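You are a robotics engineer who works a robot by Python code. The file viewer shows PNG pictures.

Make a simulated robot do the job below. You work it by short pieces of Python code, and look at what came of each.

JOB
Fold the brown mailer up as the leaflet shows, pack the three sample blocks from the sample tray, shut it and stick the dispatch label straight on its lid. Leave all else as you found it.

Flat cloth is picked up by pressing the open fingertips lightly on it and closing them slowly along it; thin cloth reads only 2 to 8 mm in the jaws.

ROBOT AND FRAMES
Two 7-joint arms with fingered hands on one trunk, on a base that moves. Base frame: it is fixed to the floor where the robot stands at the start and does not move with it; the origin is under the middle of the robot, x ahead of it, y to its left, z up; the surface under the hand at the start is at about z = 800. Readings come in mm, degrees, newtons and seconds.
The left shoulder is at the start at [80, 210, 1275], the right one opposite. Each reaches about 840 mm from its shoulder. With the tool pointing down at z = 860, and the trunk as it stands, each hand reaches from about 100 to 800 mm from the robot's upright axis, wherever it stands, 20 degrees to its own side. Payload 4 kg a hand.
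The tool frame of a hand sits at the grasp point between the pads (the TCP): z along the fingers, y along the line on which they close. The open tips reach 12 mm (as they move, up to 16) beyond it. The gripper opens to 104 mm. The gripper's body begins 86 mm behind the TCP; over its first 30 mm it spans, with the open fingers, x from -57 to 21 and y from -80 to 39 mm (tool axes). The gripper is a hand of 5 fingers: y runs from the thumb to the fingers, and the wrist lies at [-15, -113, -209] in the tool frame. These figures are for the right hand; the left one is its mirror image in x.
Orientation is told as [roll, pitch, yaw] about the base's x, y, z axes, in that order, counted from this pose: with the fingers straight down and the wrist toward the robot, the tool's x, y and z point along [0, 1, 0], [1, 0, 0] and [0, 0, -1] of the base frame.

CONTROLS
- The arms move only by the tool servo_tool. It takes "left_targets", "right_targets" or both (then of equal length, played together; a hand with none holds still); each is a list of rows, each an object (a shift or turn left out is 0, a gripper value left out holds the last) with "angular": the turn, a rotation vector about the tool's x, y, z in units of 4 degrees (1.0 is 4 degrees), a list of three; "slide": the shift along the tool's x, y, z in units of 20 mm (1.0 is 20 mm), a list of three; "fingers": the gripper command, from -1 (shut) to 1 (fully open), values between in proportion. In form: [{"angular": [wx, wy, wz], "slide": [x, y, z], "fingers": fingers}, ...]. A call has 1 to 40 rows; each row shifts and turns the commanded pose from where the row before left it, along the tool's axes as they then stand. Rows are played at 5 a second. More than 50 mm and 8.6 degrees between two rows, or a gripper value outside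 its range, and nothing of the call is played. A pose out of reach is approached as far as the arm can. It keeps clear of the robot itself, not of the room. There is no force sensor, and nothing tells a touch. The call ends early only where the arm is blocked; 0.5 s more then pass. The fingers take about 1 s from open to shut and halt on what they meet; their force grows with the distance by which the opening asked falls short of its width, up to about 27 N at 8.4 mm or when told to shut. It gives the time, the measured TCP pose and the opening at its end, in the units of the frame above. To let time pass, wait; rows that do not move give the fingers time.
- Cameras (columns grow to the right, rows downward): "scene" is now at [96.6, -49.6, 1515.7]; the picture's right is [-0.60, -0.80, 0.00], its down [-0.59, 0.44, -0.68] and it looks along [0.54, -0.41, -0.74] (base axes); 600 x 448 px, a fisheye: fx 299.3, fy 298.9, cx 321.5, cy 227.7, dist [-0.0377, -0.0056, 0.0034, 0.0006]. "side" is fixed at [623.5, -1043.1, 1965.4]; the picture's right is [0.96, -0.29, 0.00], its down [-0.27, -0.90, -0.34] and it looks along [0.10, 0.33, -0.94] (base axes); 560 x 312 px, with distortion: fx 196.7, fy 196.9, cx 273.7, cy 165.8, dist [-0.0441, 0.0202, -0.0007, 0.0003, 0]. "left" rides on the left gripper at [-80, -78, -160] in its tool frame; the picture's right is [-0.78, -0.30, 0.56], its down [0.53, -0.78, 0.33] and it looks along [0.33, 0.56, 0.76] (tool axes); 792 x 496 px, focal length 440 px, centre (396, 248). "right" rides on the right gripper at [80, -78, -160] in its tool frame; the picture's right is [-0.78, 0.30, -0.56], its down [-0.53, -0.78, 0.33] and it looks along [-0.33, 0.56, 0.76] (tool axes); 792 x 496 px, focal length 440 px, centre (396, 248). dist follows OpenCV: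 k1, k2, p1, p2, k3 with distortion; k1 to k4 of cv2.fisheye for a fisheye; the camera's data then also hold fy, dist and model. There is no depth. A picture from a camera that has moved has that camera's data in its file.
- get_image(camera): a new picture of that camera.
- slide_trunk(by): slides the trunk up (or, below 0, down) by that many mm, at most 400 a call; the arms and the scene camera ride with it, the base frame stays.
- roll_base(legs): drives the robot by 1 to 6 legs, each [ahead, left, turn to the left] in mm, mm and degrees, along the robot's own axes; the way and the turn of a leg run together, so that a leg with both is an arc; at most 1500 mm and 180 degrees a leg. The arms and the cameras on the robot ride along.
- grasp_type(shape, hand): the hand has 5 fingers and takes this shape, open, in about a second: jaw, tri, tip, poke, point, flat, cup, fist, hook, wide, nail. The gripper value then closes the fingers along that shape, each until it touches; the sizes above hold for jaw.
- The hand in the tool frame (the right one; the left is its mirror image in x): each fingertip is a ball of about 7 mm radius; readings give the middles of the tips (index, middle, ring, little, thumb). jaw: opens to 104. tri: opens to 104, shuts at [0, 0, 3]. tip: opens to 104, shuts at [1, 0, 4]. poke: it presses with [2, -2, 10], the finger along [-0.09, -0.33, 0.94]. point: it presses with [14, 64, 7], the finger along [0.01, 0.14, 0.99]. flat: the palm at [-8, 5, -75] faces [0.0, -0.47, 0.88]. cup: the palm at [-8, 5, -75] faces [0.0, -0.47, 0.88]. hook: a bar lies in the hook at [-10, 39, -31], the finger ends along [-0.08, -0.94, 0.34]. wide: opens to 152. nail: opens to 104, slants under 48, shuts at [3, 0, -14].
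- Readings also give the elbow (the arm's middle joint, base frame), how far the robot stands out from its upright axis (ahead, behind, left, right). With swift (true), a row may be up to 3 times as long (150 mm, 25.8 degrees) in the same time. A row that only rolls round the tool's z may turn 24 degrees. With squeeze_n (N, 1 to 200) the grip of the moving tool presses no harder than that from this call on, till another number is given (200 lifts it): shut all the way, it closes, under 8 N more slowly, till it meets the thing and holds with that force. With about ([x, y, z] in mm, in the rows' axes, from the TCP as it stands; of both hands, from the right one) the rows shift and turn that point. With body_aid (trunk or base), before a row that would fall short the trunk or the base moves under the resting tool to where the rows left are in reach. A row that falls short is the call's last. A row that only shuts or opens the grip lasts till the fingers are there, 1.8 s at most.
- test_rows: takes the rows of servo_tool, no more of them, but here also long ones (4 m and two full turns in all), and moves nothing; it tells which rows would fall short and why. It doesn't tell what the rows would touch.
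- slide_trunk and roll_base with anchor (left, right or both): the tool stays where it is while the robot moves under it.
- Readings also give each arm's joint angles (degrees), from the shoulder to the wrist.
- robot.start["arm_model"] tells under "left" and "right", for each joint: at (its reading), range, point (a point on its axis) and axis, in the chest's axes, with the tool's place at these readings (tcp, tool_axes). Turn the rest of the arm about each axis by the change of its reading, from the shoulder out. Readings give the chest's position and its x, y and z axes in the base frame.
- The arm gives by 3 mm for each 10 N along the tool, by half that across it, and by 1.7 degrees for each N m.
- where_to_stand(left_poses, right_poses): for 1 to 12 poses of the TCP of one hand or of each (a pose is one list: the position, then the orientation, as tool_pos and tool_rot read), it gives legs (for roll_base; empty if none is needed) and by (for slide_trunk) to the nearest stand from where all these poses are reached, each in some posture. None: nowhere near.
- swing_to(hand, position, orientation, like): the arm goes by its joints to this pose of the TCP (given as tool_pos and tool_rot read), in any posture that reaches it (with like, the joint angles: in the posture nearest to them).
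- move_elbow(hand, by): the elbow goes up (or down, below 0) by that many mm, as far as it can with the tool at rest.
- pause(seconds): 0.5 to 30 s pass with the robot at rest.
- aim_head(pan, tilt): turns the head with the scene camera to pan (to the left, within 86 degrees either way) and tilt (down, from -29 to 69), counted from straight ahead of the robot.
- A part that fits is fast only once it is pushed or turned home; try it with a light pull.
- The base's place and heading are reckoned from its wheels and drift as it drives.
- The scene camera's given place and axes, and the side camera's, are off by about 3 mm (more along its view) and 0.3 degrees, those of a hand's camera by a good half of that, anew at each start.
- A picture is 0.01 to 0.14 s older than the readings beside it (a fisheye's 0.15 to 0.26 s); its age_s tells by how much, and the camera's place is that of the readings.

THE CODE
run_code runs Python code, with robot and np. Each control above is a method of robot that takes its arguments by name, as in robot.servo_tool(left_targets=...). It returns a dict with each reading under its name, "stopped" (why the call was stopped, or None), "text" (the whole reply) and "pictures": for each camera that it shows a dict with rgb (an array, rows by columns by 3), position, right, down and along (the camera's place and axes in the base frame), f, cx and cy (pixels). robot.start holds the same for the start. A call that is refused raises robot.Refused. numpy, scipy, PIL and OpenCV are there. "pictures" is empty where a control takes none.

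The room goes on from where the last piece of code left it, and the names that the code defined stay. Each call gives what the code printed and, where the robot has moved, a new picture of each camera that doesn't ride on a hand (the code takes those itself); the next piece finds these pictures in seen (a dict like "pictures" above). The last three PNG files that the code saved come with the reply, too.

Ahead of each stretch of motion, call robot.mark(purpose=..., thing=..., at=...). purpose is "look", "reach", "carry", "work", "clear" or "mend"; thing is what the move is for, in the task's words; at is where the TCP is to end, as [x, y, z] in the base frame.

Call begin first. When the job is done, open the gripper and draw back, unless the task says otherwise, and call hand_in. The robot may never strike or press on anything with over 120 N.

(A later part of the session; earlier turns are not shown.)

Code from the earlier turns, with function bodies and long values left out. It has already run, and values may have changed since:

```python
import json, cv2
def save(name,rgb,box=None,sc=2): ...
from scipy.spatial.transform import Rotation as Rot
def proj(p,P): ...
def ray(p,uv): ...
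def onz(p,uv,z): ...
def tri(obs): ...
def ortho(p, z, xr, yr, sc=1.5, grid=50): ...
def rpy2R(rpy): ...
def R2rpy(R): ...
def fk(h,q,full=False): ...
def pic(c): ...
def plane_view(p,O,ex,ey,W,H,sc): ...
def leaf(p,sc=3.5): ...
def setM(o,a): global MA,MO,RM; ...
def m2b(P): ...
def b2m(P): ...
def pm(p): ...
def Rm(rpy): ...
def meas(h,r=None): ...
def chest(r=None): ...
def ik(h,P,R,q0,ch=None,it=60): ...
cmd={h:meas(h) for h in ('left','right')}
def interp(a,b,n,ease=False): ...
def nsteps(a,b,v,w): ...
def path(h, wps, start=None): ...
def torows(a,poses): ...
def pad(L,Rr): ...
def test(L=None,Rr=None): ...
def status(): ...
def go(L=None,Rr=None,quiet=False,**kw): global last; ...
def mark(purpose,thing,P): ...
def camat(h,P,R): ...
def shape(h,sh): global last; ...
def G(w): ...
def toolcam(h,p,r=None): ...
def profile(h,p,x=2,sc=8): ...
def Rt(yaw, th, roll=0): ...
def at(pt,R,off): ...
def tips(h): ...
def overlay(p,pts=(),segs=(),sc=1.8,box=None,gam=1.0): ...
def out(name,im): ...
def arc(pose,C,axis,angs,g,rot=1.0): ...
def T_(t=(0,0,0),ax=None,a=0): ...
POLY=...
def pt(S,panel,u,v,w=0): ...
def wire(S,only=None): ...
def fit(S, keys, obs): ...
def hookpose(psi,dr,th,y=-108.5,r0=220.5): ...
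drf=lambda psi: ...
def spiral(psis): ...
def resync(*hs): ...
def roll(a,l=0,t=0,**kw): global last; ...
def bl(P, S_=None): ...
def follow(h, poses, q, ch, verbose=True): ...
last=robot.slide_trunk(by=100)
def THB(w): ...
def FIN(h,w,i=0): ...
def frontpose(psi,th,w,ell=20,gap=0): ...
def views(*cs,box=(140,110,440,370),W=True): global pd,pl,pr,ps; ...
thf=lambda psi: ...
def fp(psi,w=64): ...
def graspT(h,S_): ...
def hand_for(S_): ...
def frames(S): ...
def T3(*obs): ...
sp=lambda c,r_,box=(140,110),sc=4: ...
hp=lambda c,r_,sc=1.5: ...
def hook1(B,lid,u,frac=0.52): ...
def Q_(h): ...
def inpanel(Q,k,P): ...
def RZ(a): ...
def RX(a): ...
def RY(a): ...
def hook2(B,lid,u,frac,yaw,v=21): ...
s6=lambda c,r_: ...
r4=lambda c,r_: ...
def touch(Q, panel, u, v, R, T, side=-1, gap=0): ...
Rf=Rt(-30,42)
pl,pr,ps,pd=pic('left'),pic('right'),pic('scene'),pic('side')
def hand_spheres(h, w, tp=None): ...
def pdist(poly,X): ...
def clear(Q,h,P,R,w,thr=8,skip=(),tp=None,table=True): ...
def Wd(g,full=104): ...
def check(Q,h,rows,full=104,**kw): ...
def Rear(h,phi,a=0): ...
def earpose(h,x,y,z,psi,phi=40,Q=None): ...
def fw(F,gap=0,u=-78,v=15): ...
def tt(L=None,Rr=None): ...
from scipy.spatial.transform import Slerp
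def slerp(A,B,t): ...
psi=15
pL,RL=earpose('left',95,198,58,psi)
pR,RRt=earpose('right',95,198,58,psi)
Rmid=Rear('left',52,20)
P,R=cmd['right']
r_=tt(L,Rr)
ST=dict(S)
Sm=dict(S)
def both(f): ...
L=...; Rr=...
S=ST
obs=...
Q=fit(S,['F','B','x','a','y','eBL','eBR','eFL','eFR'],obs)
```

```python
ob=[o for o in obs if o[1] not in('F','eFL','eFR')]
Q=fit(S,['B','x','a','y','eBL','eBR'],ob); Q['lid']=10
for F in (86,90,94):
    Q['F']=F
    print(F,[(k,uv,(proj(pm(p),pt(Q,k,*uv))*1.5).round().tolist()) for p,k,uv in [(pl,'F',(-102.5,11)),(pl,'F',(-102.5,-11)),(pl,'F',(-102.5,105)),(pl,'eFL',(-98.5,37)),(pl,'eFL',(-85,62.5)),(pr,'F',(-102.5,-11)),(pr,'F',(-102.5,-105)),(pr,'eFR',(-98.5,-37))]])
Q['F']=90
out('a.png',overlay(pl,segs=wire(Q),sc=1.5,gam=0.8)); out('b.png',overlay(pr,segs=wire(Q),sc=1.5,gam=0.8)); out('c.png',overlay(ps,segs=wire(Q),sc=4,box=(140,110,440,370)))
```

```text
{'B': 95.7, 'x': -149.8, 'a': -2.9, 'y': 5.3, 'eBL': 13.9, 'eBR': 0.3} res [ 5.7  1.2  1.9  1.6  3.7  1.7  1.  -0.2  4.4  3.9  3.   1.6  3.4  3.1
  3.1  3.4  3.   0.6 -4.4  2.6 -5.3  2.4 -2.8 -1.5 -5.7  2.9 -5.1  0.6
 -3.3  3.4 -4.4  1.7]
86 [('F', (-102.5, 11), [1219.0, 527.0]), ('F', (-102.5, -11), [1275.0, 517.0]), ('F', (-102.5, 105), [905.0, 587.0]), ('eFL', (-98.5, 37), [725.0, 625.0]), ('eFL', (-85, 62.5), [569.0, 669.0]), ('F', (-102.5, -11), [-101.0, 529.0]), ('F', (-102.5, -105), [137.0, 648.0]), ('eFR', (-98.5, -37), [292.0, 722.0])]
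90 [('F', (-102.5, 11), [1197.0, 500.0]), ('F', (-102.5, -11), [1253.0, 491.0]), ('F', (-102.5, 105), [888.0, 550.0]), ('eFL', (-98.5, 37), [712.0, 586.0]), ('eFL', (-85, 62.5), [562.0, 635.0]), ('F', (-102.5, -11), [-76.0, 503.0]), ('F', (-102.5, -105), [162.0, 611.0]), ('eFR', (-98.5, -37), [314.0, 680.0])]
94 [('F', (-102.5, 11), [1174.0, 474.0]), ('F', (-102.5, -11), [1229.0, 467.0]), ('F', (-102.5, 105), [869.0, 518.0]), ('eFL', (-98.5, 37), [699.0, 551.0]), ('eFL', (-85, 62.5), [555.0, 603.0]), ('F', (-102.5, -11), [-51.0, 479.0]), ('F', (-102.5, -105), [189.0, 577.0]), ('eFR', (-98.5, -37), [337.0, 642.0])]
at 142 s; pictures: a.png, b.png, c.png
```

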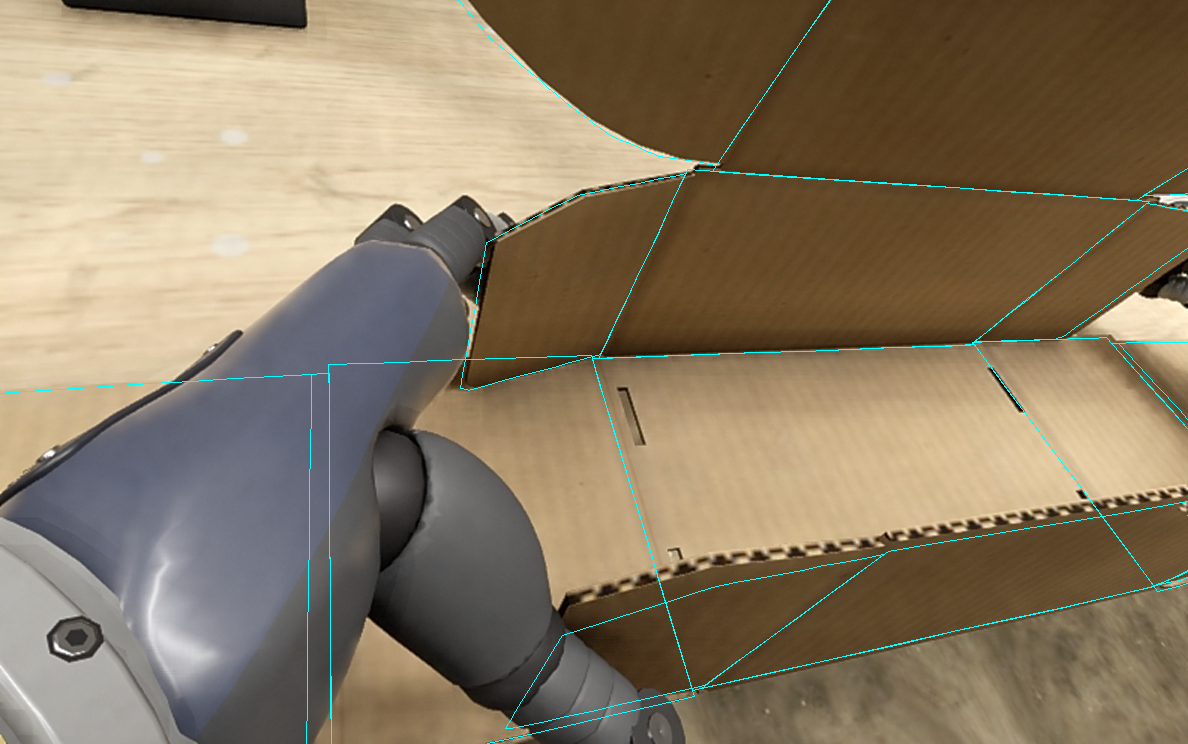

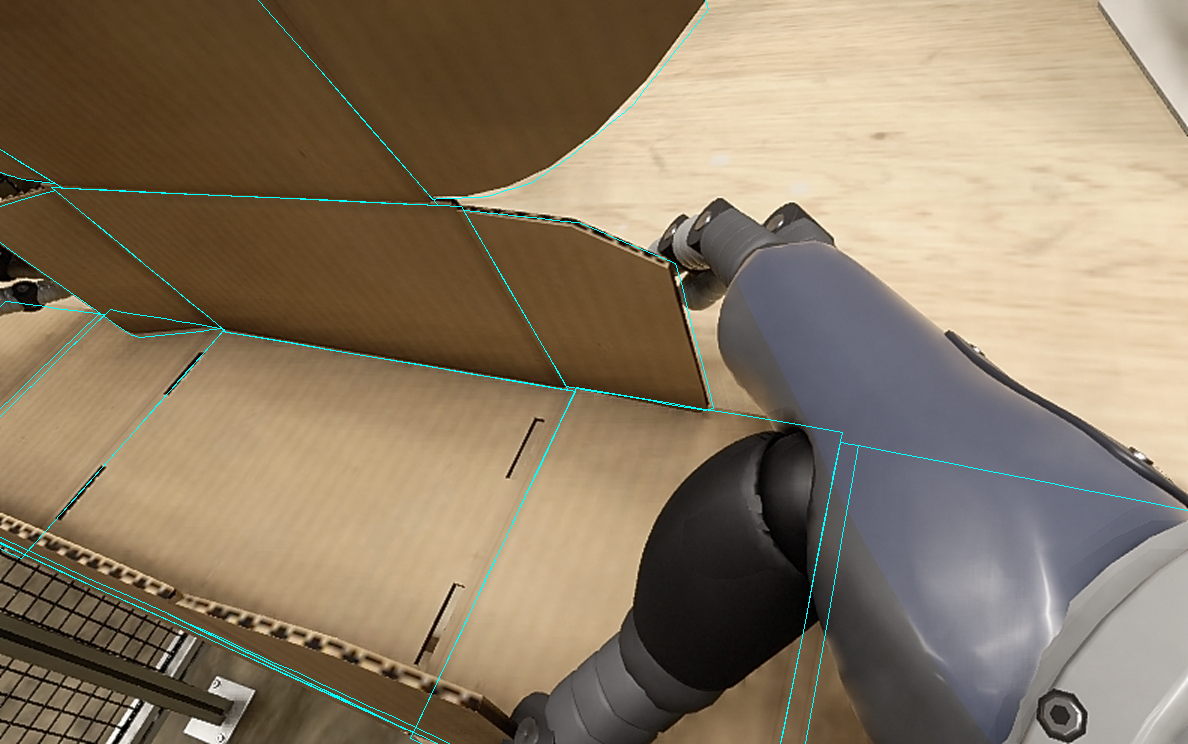

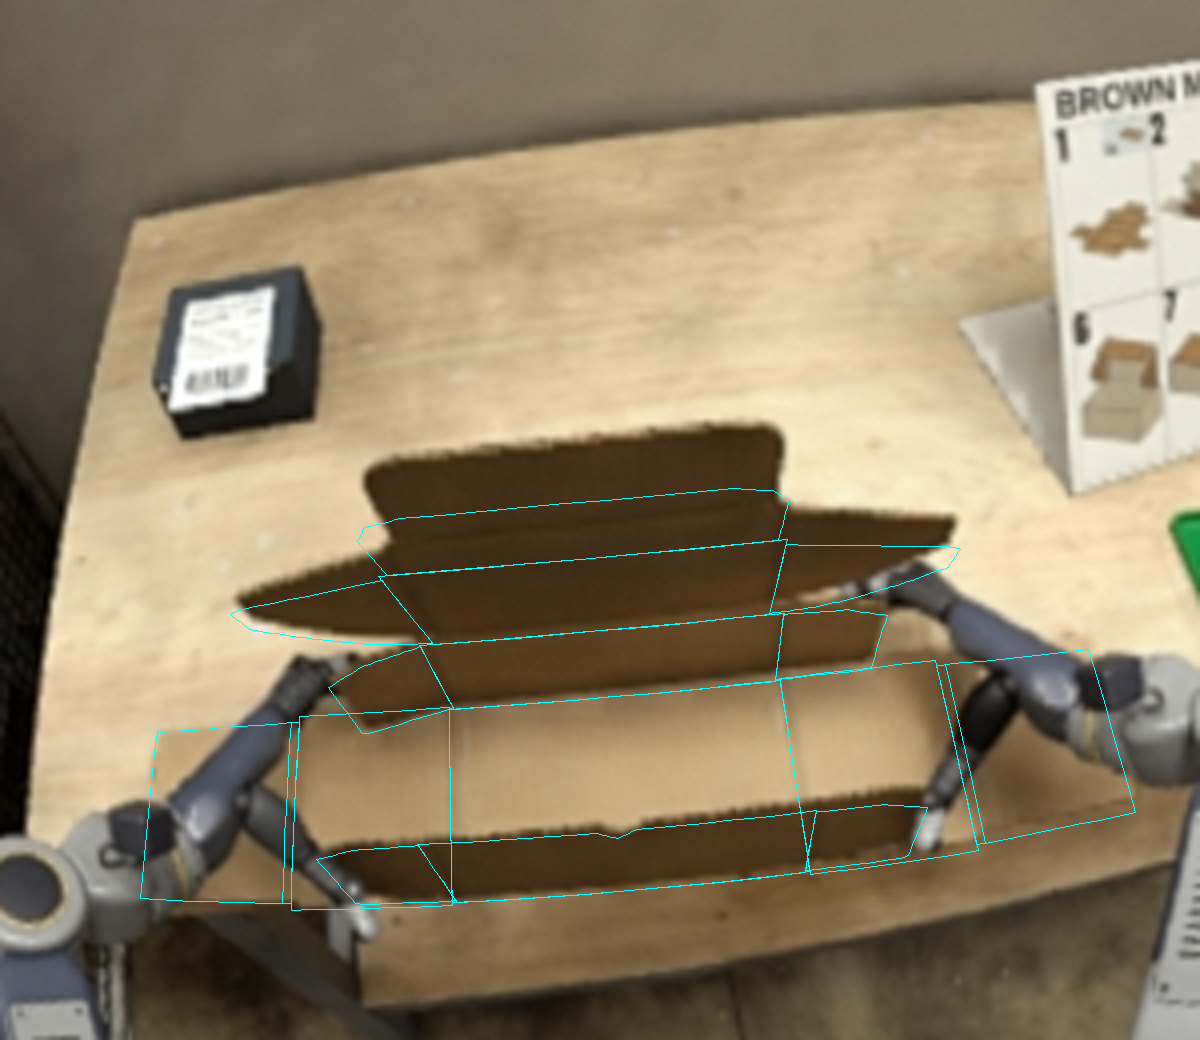

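```python
ob2=ob+[(pl,'F',(-102.5,105),hp(886,538)),(pl,'eFL',(-98.5,37),hp(712,562)),(pl,'eFL',(-85,62.5),hp(566,600)),(pr,'F',(-102.5,-105),hp(176,596)),(pr,'eFR',(-98.5,-37),hp(335,655)),(pr,'eFR',(-85,-62.5),hp(478,703))]
Q['lid']=4
S=fit(Q,['F','B','x','a','y','z','eBL','eBR','eFL','eFR'],ob2)
for h,s_ in (('left','L'),('right','R')):
    print(h,inpanel(S,'eB'+s_,tips(h)[:4]).round(),inpanel(S,'eF'+s_,tips(h)[4]).round())
out('a.png',overlay(pl,segs=wire(S),sc=3,box=(300,300,700,496),gam=0.7)); out('b.png',overlay(pr,segs=wire(S),sc=3,box=(100,300,500,496),gam=0.7)); out('c.png',overlay(ps,sc=10,box=(320,240,420,340)))
```

```text
{'F': 91.7, 'B': 96.3, 'x': -150.3, 'a': -2.7, 'y': 4.8, 'z': 804.0, 'eBL': 13.2, 'eBR': 1.4, 'eFL': 3.7, 'eFR': 3.8} res [ 4.4  1.2 -0.   0.7  3.3  1.2 -1.5 -1.8  4.   2.1  2.6  0.   3.   2.
  1.   2.7  0.2  0.7 -3.   1.6 -2.9  1.5  1.  -2.1 -4.   2.1 -3.   0.
 -1.3  1.7 -2.   0.1  3.7 -1.4  0.5 -1.6 -1.8  1.1 -4.5 -1.4 -3.2 -5.2
  3.1  3.2]
left [[ 55.  41. -13.]
 [ 40.  51. -15.]
 [ 31.  64. -16.]
 [ 30.  92. -14.]] [[-50.  36. -39.]]
right [[ 51. -45. -26.]
 [ 37. -55. -26.]
 [ 26. -68. -26.]
 [ 27. -95. -23.]] [[-48. -61. -19.]]
at 142 s; pictures: a.png, b.png, c.png
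```

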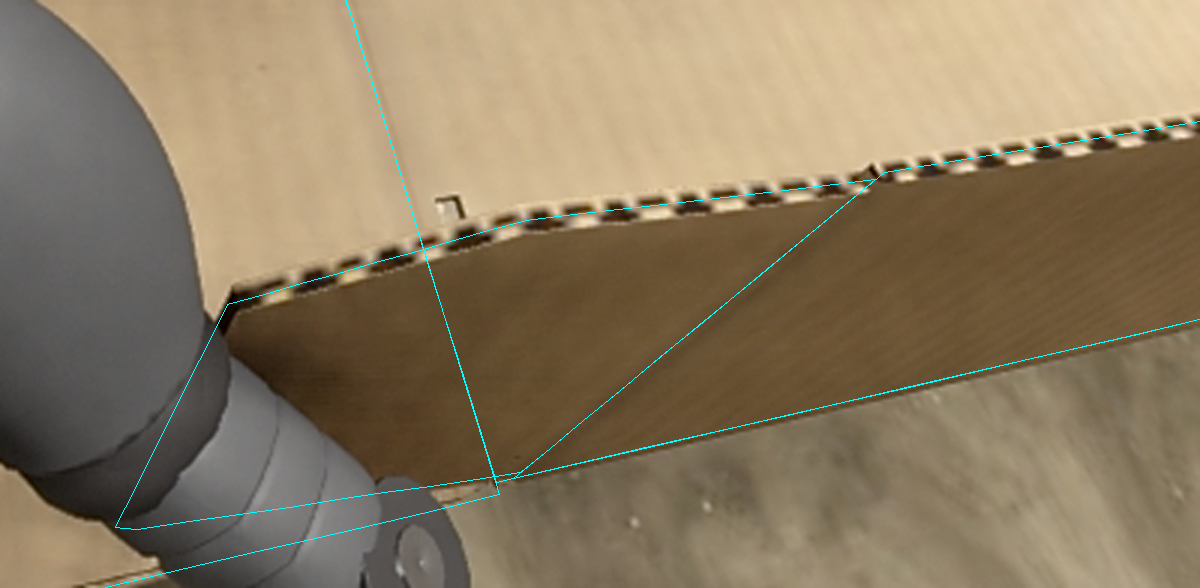

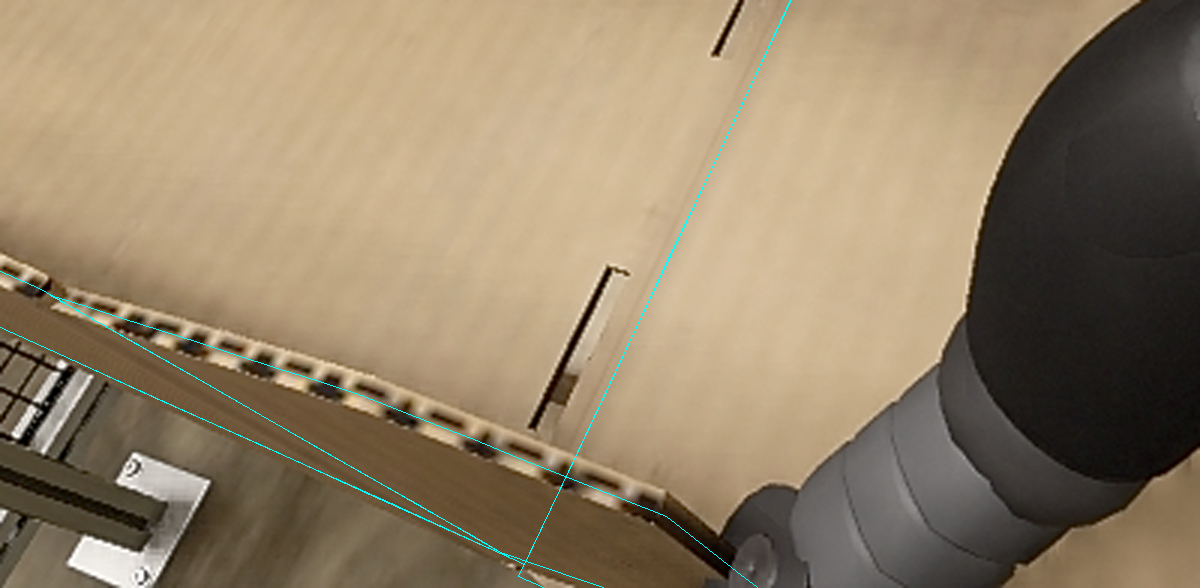

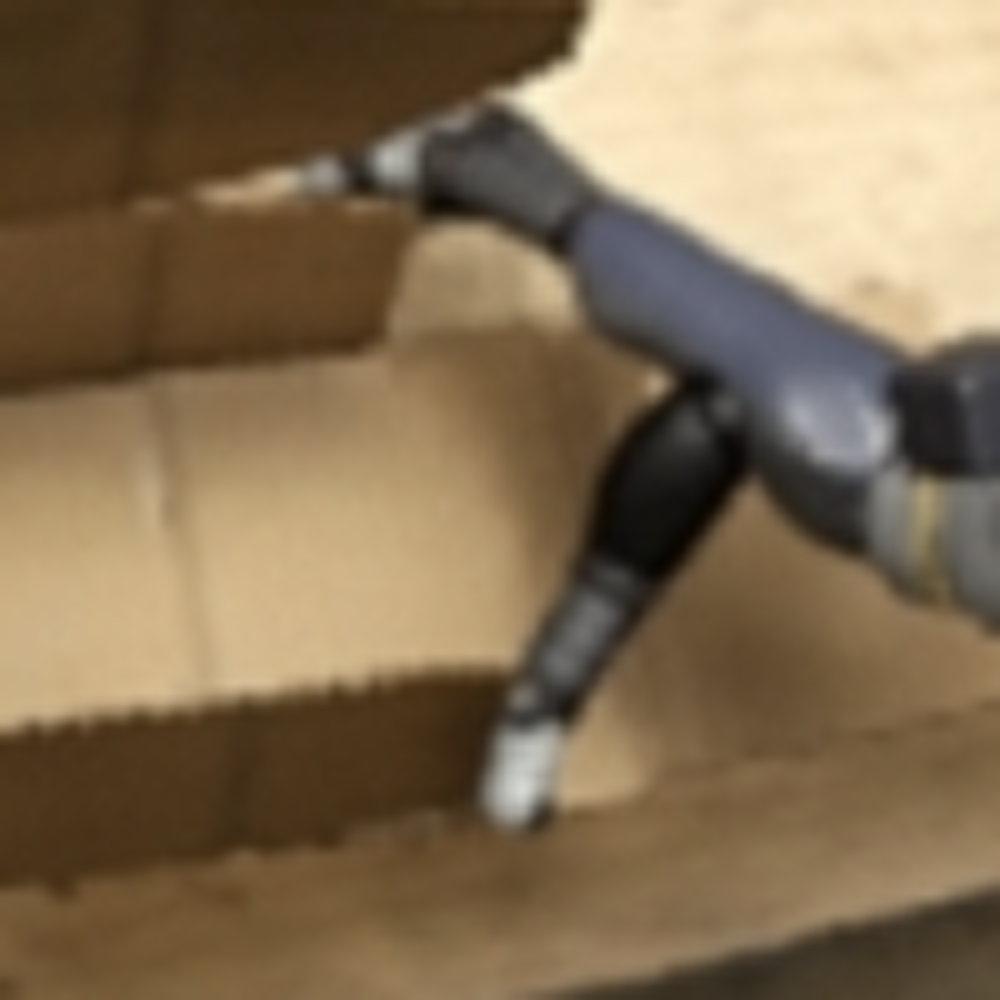

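```python
SE=dict(S); SE.update(x=-151,a=-1.0,y=3.5,z=802)
def zt(w): return 3-18*(max(w-104,0)/48)**1.3
def ear2(h,w,y,z=45,psi=0,phi=40,x=0,Q=None):
    Q=Q or SE; sg=1 if h=='left' else -1
    R=Rear(h,phi,Q['a']-sg*psi); return at(bl([x,sg*y,z],Q),R,[-sg*3,0,zt(w)]),R,w/152*2-1
def eararc(e,r=42):
    e=np.radians(e); x=66.5-r*np.sin(e)+8*np.cos(e); return 2*x-15, 105+r*np.cos(e)+8*np.sin(e)
seq=[(146,150,51,-6),(134,148,48,-4),(122,147,46,-2)]+[(*eararc(e),45,0) for e in (17,25,33,41,49,57)]
L,Rr=both(lambda h:[ear2(h,w,y,z,x=x) for w,y,z,x in seq])
print([np.round(s_[:2]) for s_ in seq],(L[0][0]-cmd['left'][0]).round(1),(Rr[0][0]-cmd['right'][0]).round(1))
print(tt(L,Rr))
mark('work','corner flaps of the mailer',L[-1][0])
go(L,Rr); print(last['left_fingertips'],last['right_fingertips'])
S.update(SE); S.update(eBL=57,eBR=57,eFL=57,eFR=57,F=92,B=92)
views('left','right','scene')
```

```text
[array([146, 150]), array([134, 148]), array([122, 147]), array([109., 148.]), array([ 97., 146.]), array([ 86., 145.]), array([ 75., 142.]), array([ 65., 139.]), array([ 56., 135.])] [ 4.5  7.3 -1.2] [-4.9  4.4 -1. ]
every row is in reach
left pos [-150.4  144.6  847.8] rpy [-49.9  -0.5  -1.1] err [-1.8  2.3  1.2] [ 0.1 -0.5 -0.1] w 100.6 wide q [-22 -13  39  97  66 -66 -16]
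right pos [-153.3 -136.1  849.1] rpy [50.1 -0.2 -1.1] err [ 0.2 -0.8  2.5] [ 0.1 -0.2 -0.1] w 74.6 wide q [ 53 -13 -21 100  54 -77 -22]
[[-5.8, 52.2, 4.3], [11.0, 54.7, 3.1], [28.2, 63.5, -2.6], [42.8, 58.3, -20.0], [-0.5, -62.7, 1.1]] [[5.5, 38.3, 4.2], [-10.8, 42.2, 3.5], [-28.2, 38.2, -0.2], [-42.1, 39.5, -11.8], [-2.6, -39.6, 3.7]]
at 145 s; pictures: scene, side, a.png, b.png, c.png
```

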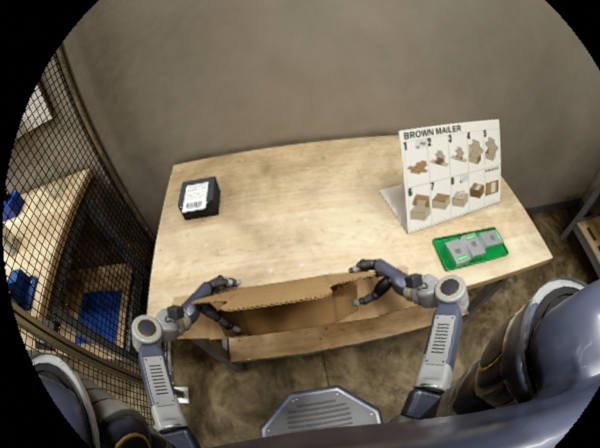

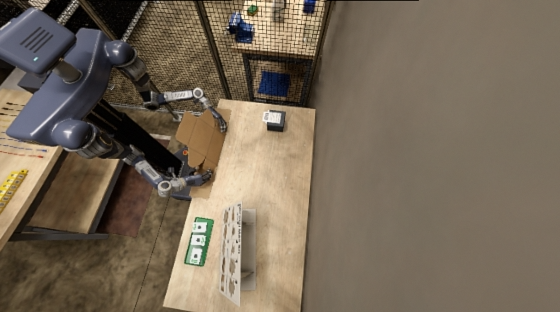

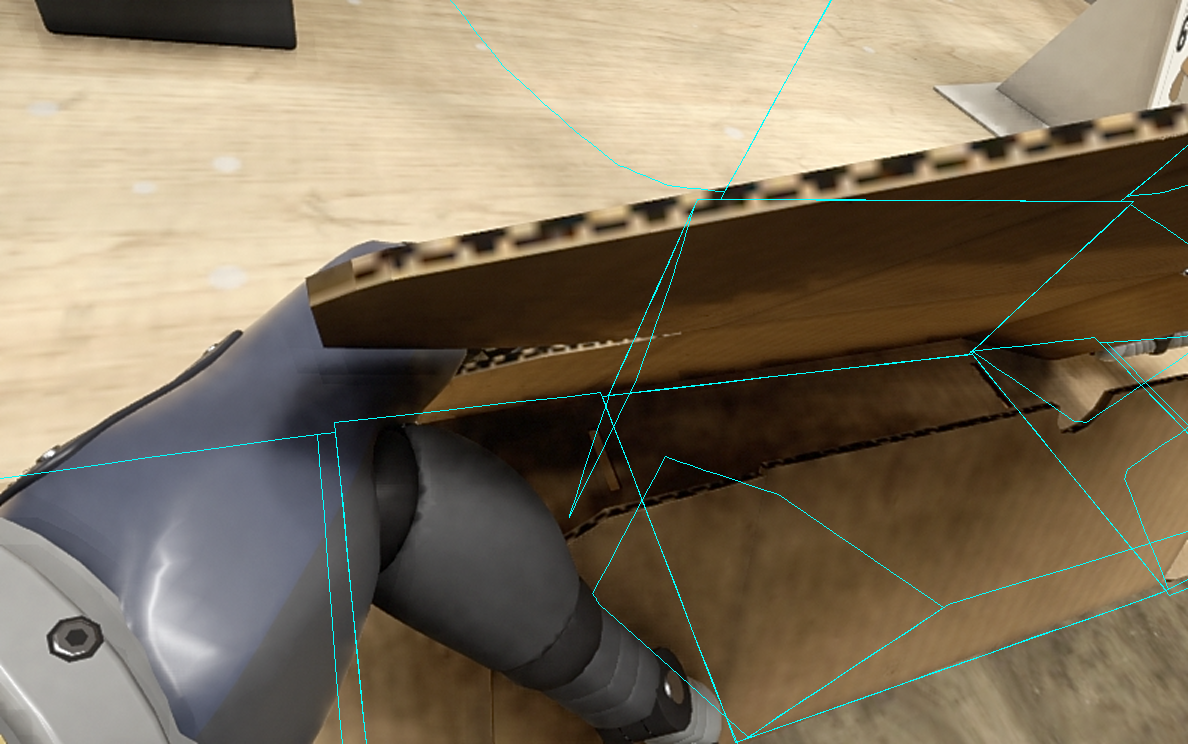

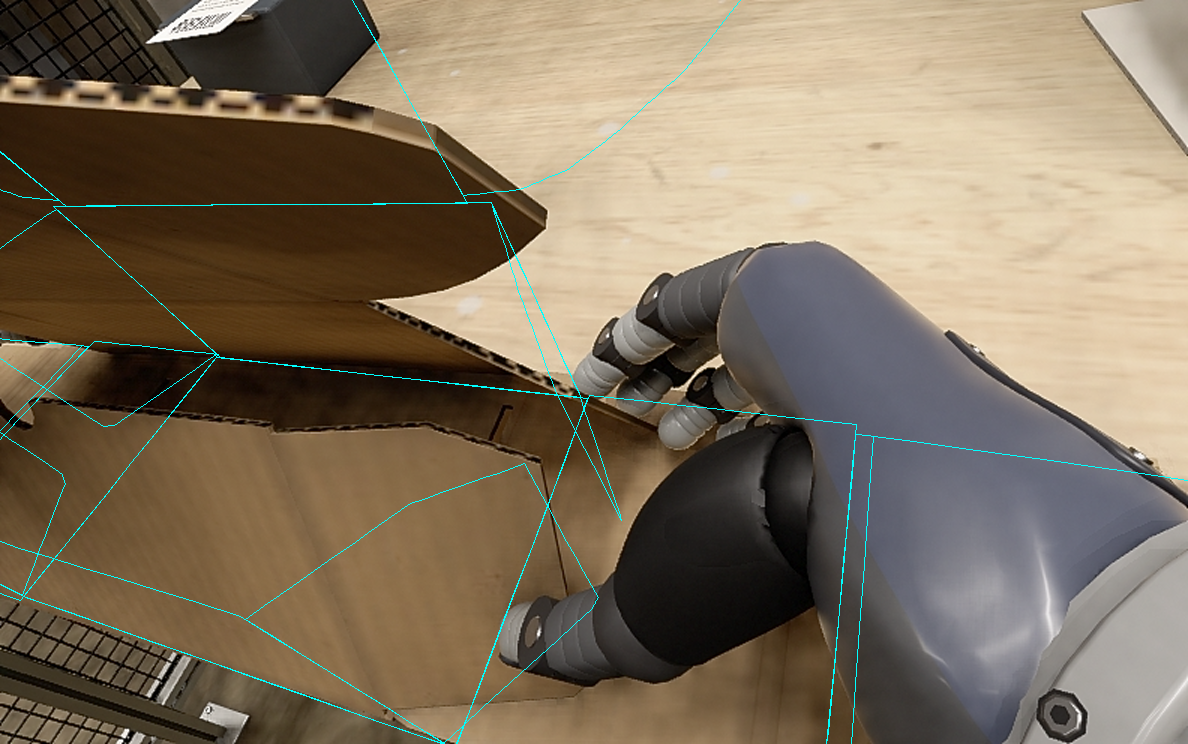

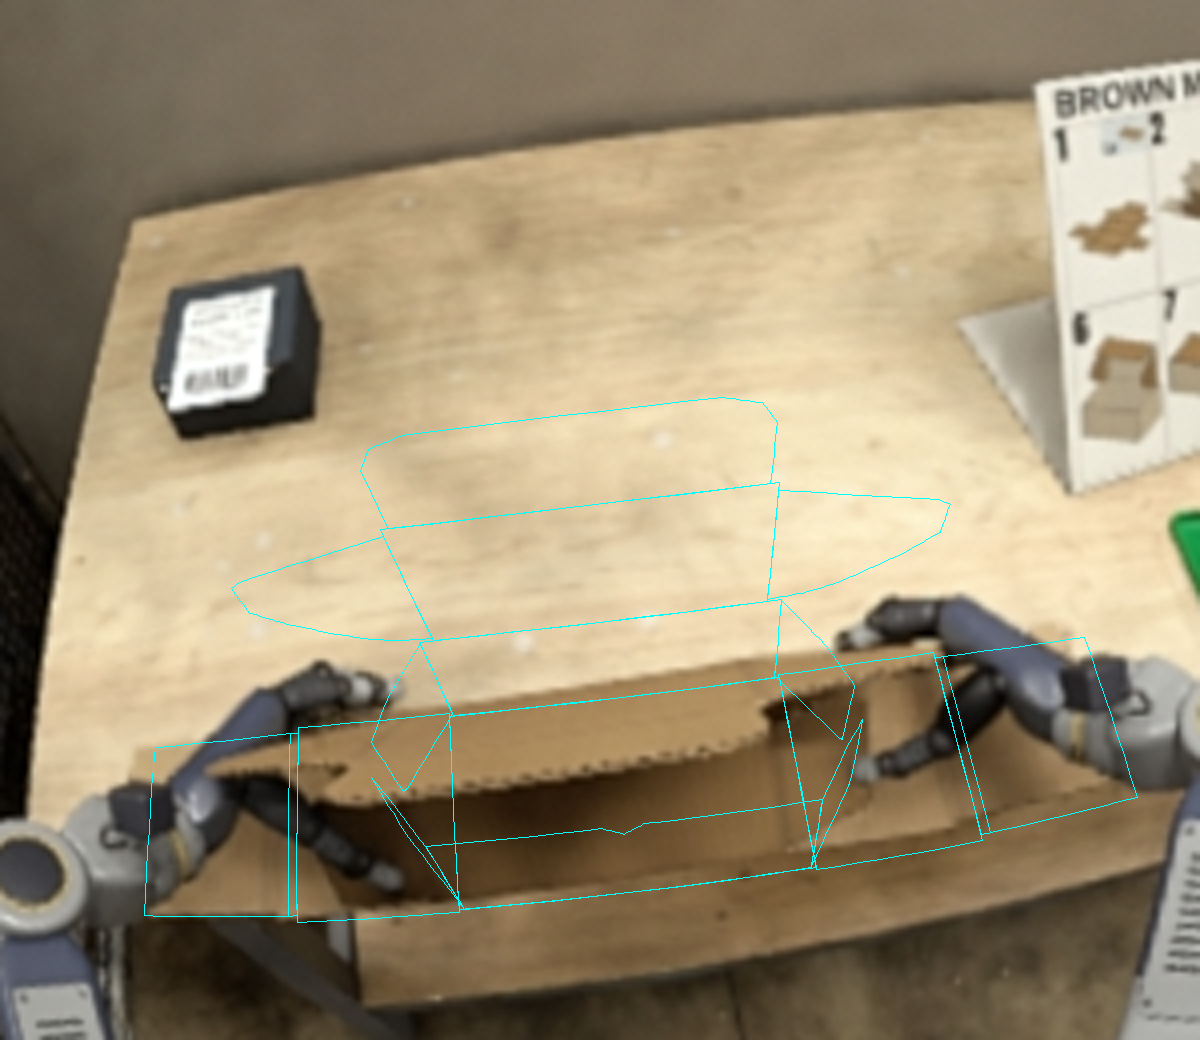

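```python
SE.update(y=15,a=-1.2,x=-151)
L,Rr=both(lambda h:path(h,[(cmd[h][0],cmd[h][1],0.45,20,1),(*ear2(h,140,152,38,phi=46),12,3),(*ear2(h,152,161,28,phi=54),12,2)]))
mark('mend','corner flaps of the mailer',L[-1][0])
go(L,Rr); print(last['left_fingertips'],last['right_fingertips'])
S.update(SE); S.update(eBL=0,eBR=0,eFL=0,eFR=0,F=90,B=85)
views('left','right','scene')
```

```text
left pos [-149.5  171.1  817.6] rpy [-35.9  -0.2  -1.2] err [-1.8  1.5  1.5] [ 0.1 -0.2  0. ] w 152.0 wide q [-25 -14  40  99  53 -62 -16]
right pos [-153.7 -139.9  817.5] rpy [36.1 -0.1 -1. ] err [ 0.5 -0.3  1.4] [ 0.1 -0.1  0.2] w 151.2 wide q [ 49 -16 -23 102  41 -68 -24]
[[-6.3, 88.0, -20.9], [11.3, 82.1, -13.5], [28.6, 82.9, -16.5], [44.4, 76.2, -37.8], [-0.3, -85.0, -16.3]] [[6.4, 83.3, -14.0], [-11.0, 82.7, -13.0], [-27.6, 84.1, -16.9], [-45.5, 78.1, -37.9], [-0.8, -83.1, -15.3]]
at 148 s; pictures: scene, side, a.png, b.png, c.png
```

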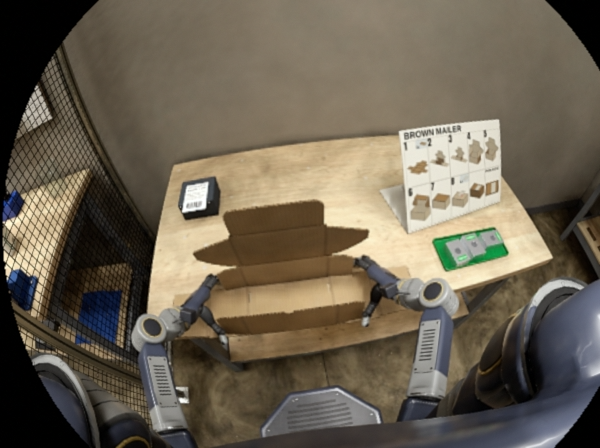

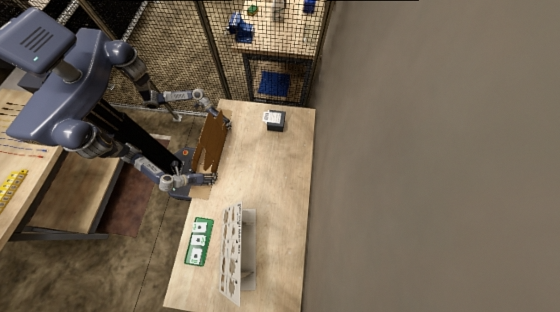

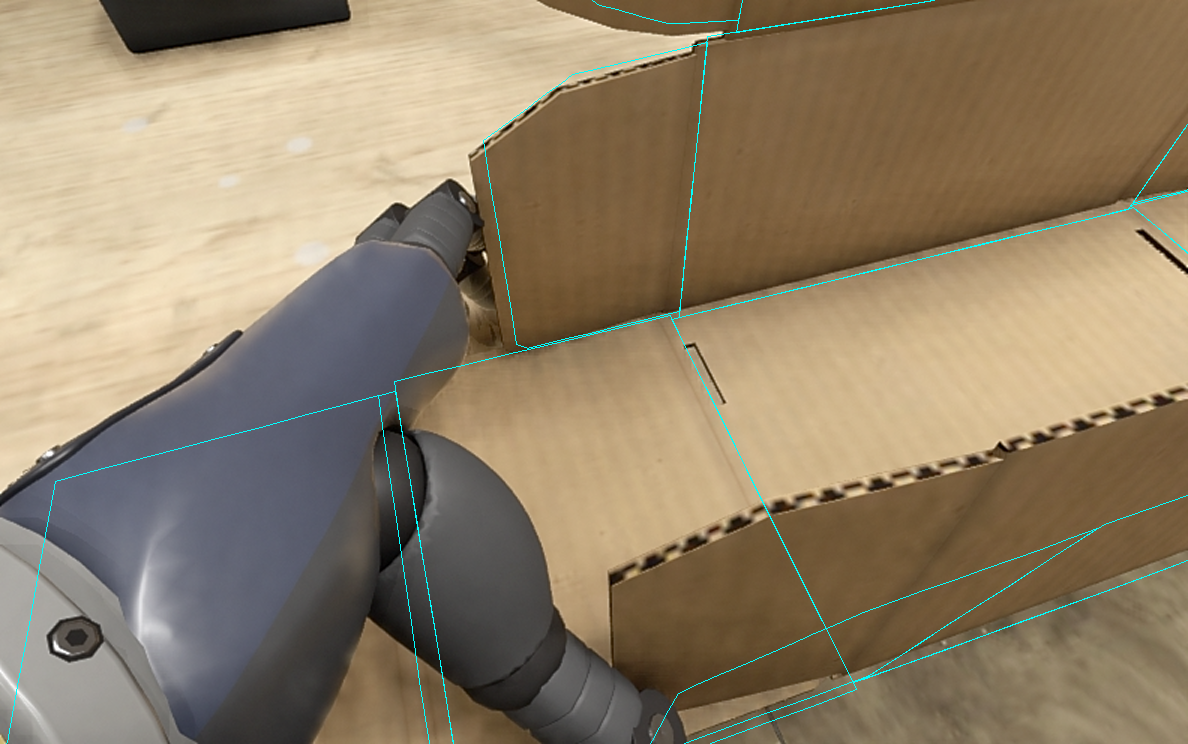

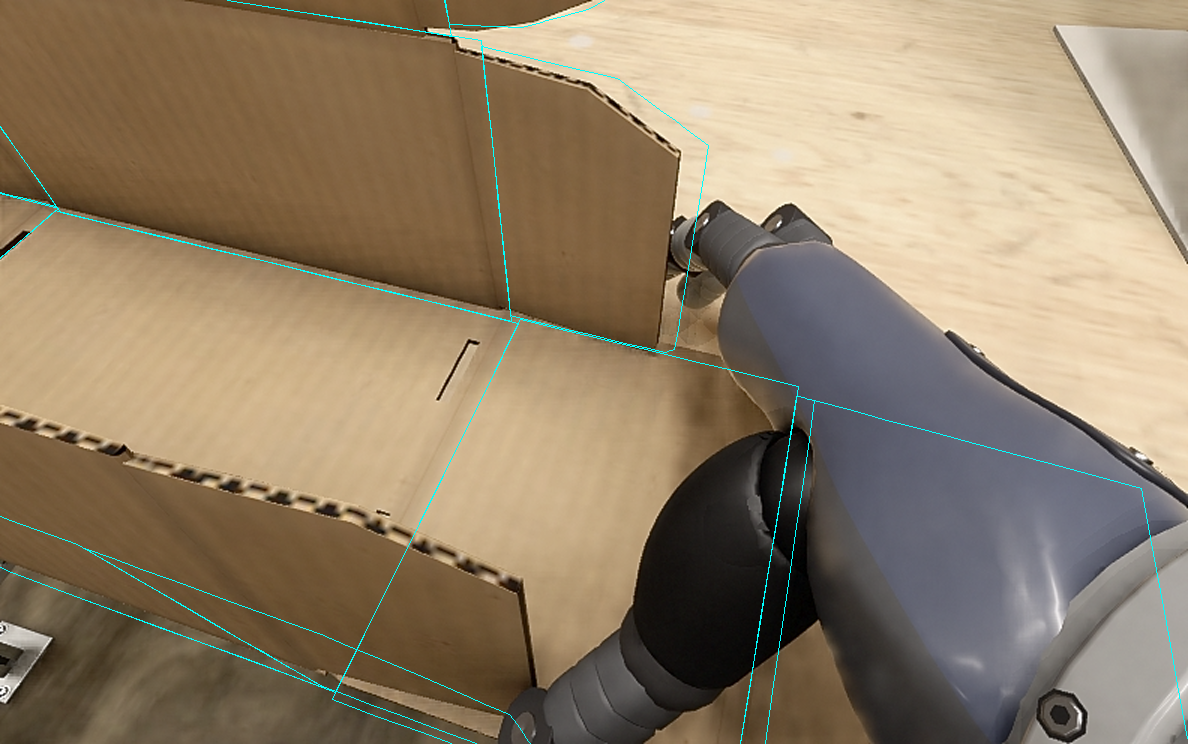

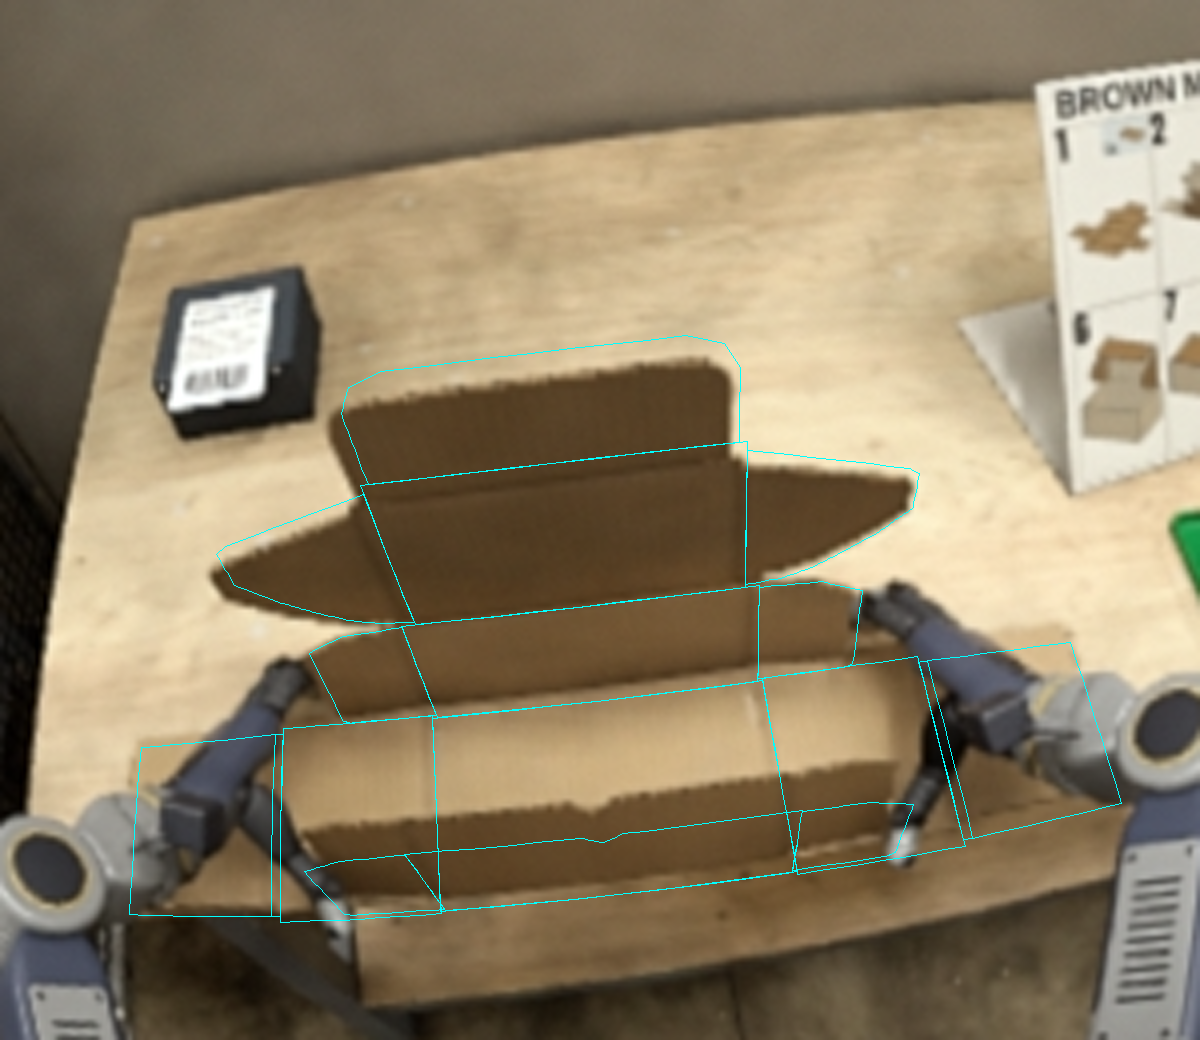

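```python
obs=[(pr,'eBR',(85,-62.5),hp(679,152)),(pr,'eBR',(98.5,-37),hp(590,87)),(pr,'eBR',(6,-62.5),hp(659,343)),(pr,'dR',(3,0),hp(426,29)),(pr,'F',(-102.5,-105),hp(124,449)),(pr,'eFR',(-98.5,-37),hp(353,514)),(pr,'eFR',(-85,-62.5),hp(520,584)),(pr,'eFR',(-3,0),hp(322,673)),
 (pr,'base',(48,-102.2),hp(473,341)),(pr,'base',(22,-102.2),hp(443,401)),(pr,'base',(-22,-102.2),hp(384,512)),(pr,'base',(48,102.2),hp(27,232)),
 (pl,'eBL',(85,62.5),hp(472,156)),(pl,'eBL',(98.5,37),hp(562,90)),(pl,'dL',(3,0),hp(722,34)),(pl,'F',(-102.5,105),hp(1001,447)),(pl,'eFL',(-98.5,37),hp(768,509)),(pl,'eFL',(-85,62.5),hp(611,577)),(pl,'eFL',(-3,0),hp(835,673)),
 (pl,'base',(48,102.2),hp(690,345)),(pl,'base',(22,102.2),hp(720,404)),(pl,'base',(48,-102.2),hp(1140,230))]
S.update(F=100)
S=fit(S,['F','B','x','a','y','z','eBL','eBR','eFL','eFR'],obs)
for h,s_ in (('left','L'),('right','R')):
    print(h,inpanel(S,'eB'+s_,tips(h)[:4]).round(),inpanel(S,'eF'+s_,tips(h)[4]).round())
out('a.png',overlay(pl,segs=wire(S),sc=1.5,gam=0.8)); out('b.png',overlay(pr,segs=wire(S),sc=1.5,gam=0.8))
```

```text
{'F': 96.2, 'B': 89.3, 'x': -147.2, 'a': -1.1, 'y': 20.1, 'z': 801.8, 'eBL': 3.8, 'eBR': 2.9, 'eFL': 6.2, 'eFR': 4.6} res [ 3.1  1.   0.6 -0.7  0.7  1.4 -1.5 -0.6  0.3 -0.6  0.7 -1.9  0.6  1.5
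 -5.8 -6.1  1.9  3.1  1.9  0.9  0.9  3.2  1.9  1.1 -2.3  1.7 -1.6 -0.2
  3.1 -2.4  1.5  1.7  0.4 -1.  -3.6  1.3  4.4 -3.7 -1.6  2.1 -2.6  0.6
 -1.1  3.2]
left [[ 37.  52. -19.]
 [ 21.  62. -14.]
 [ 13.  78. -16.]
 [ 21. 103. -11.]] [[-26.  52. -33.]]
right [[  31.  -57.  -16.]
 [  20.  -71.  -16.]
 [  13.  -86.  -19.]
 [  20. -113.  -14.]] [[-25. -63. -28.]]
at 148 s; pictures: a.png, b.png
```

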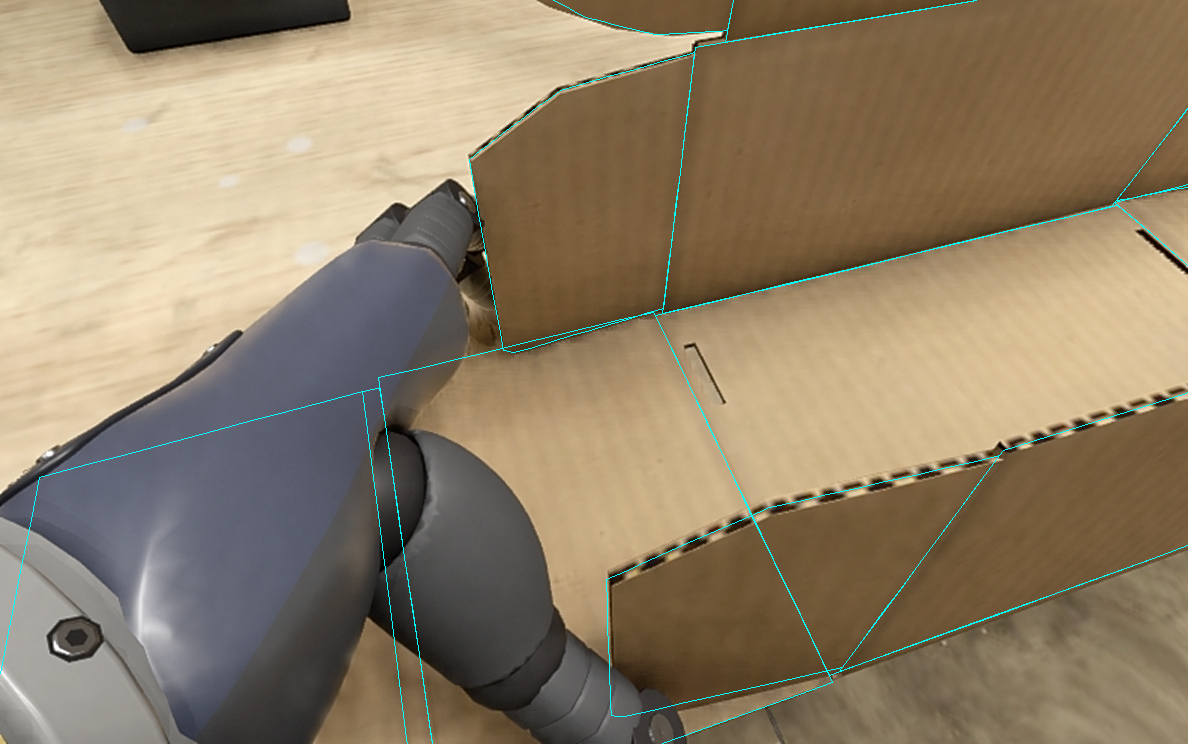

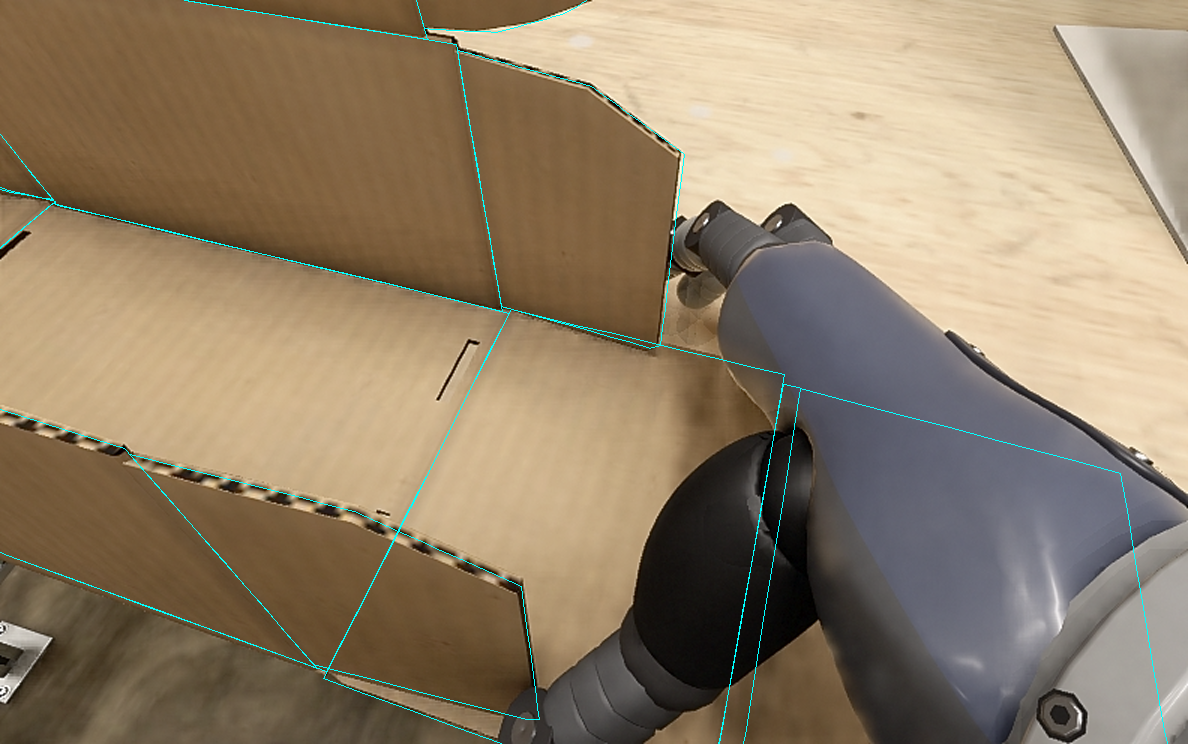

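```python
def drawhand(im,p,h,box,sc,dy=0):
    P,R=meas(h); sp_,nm=hand_spheres(h,100,last[h+'_fingertips']); q=pm(p)
    for s_ in sp_:
        X=P+R@s_[:3]; c=proj(q,X); r_=np.linalg.norm(proj(q,X+q['right']*s_[3])-c)
        c=(c-np.array(box[:2])+.5)*sc-.5
        cv2.circle(im,(int(c[0]),int(c[1]+dy*sc)),int(r_*sc),(255,255,0),1)
    return im
box=(340,240,480,340)
im=overlay(ps,sc=9,box=box); out('a.png',drawhand(im.copy(),ps,'right',box,9,-2)); out('b.png',im)
out('c.png',ortho(pm(ps),900,(-330,-30),(-380,-80),3,50) if False else overlay(pr,sc=1.5,gam=0.6))
```

```text
at 148 s; pictures: a.png, b.png, c.png
```

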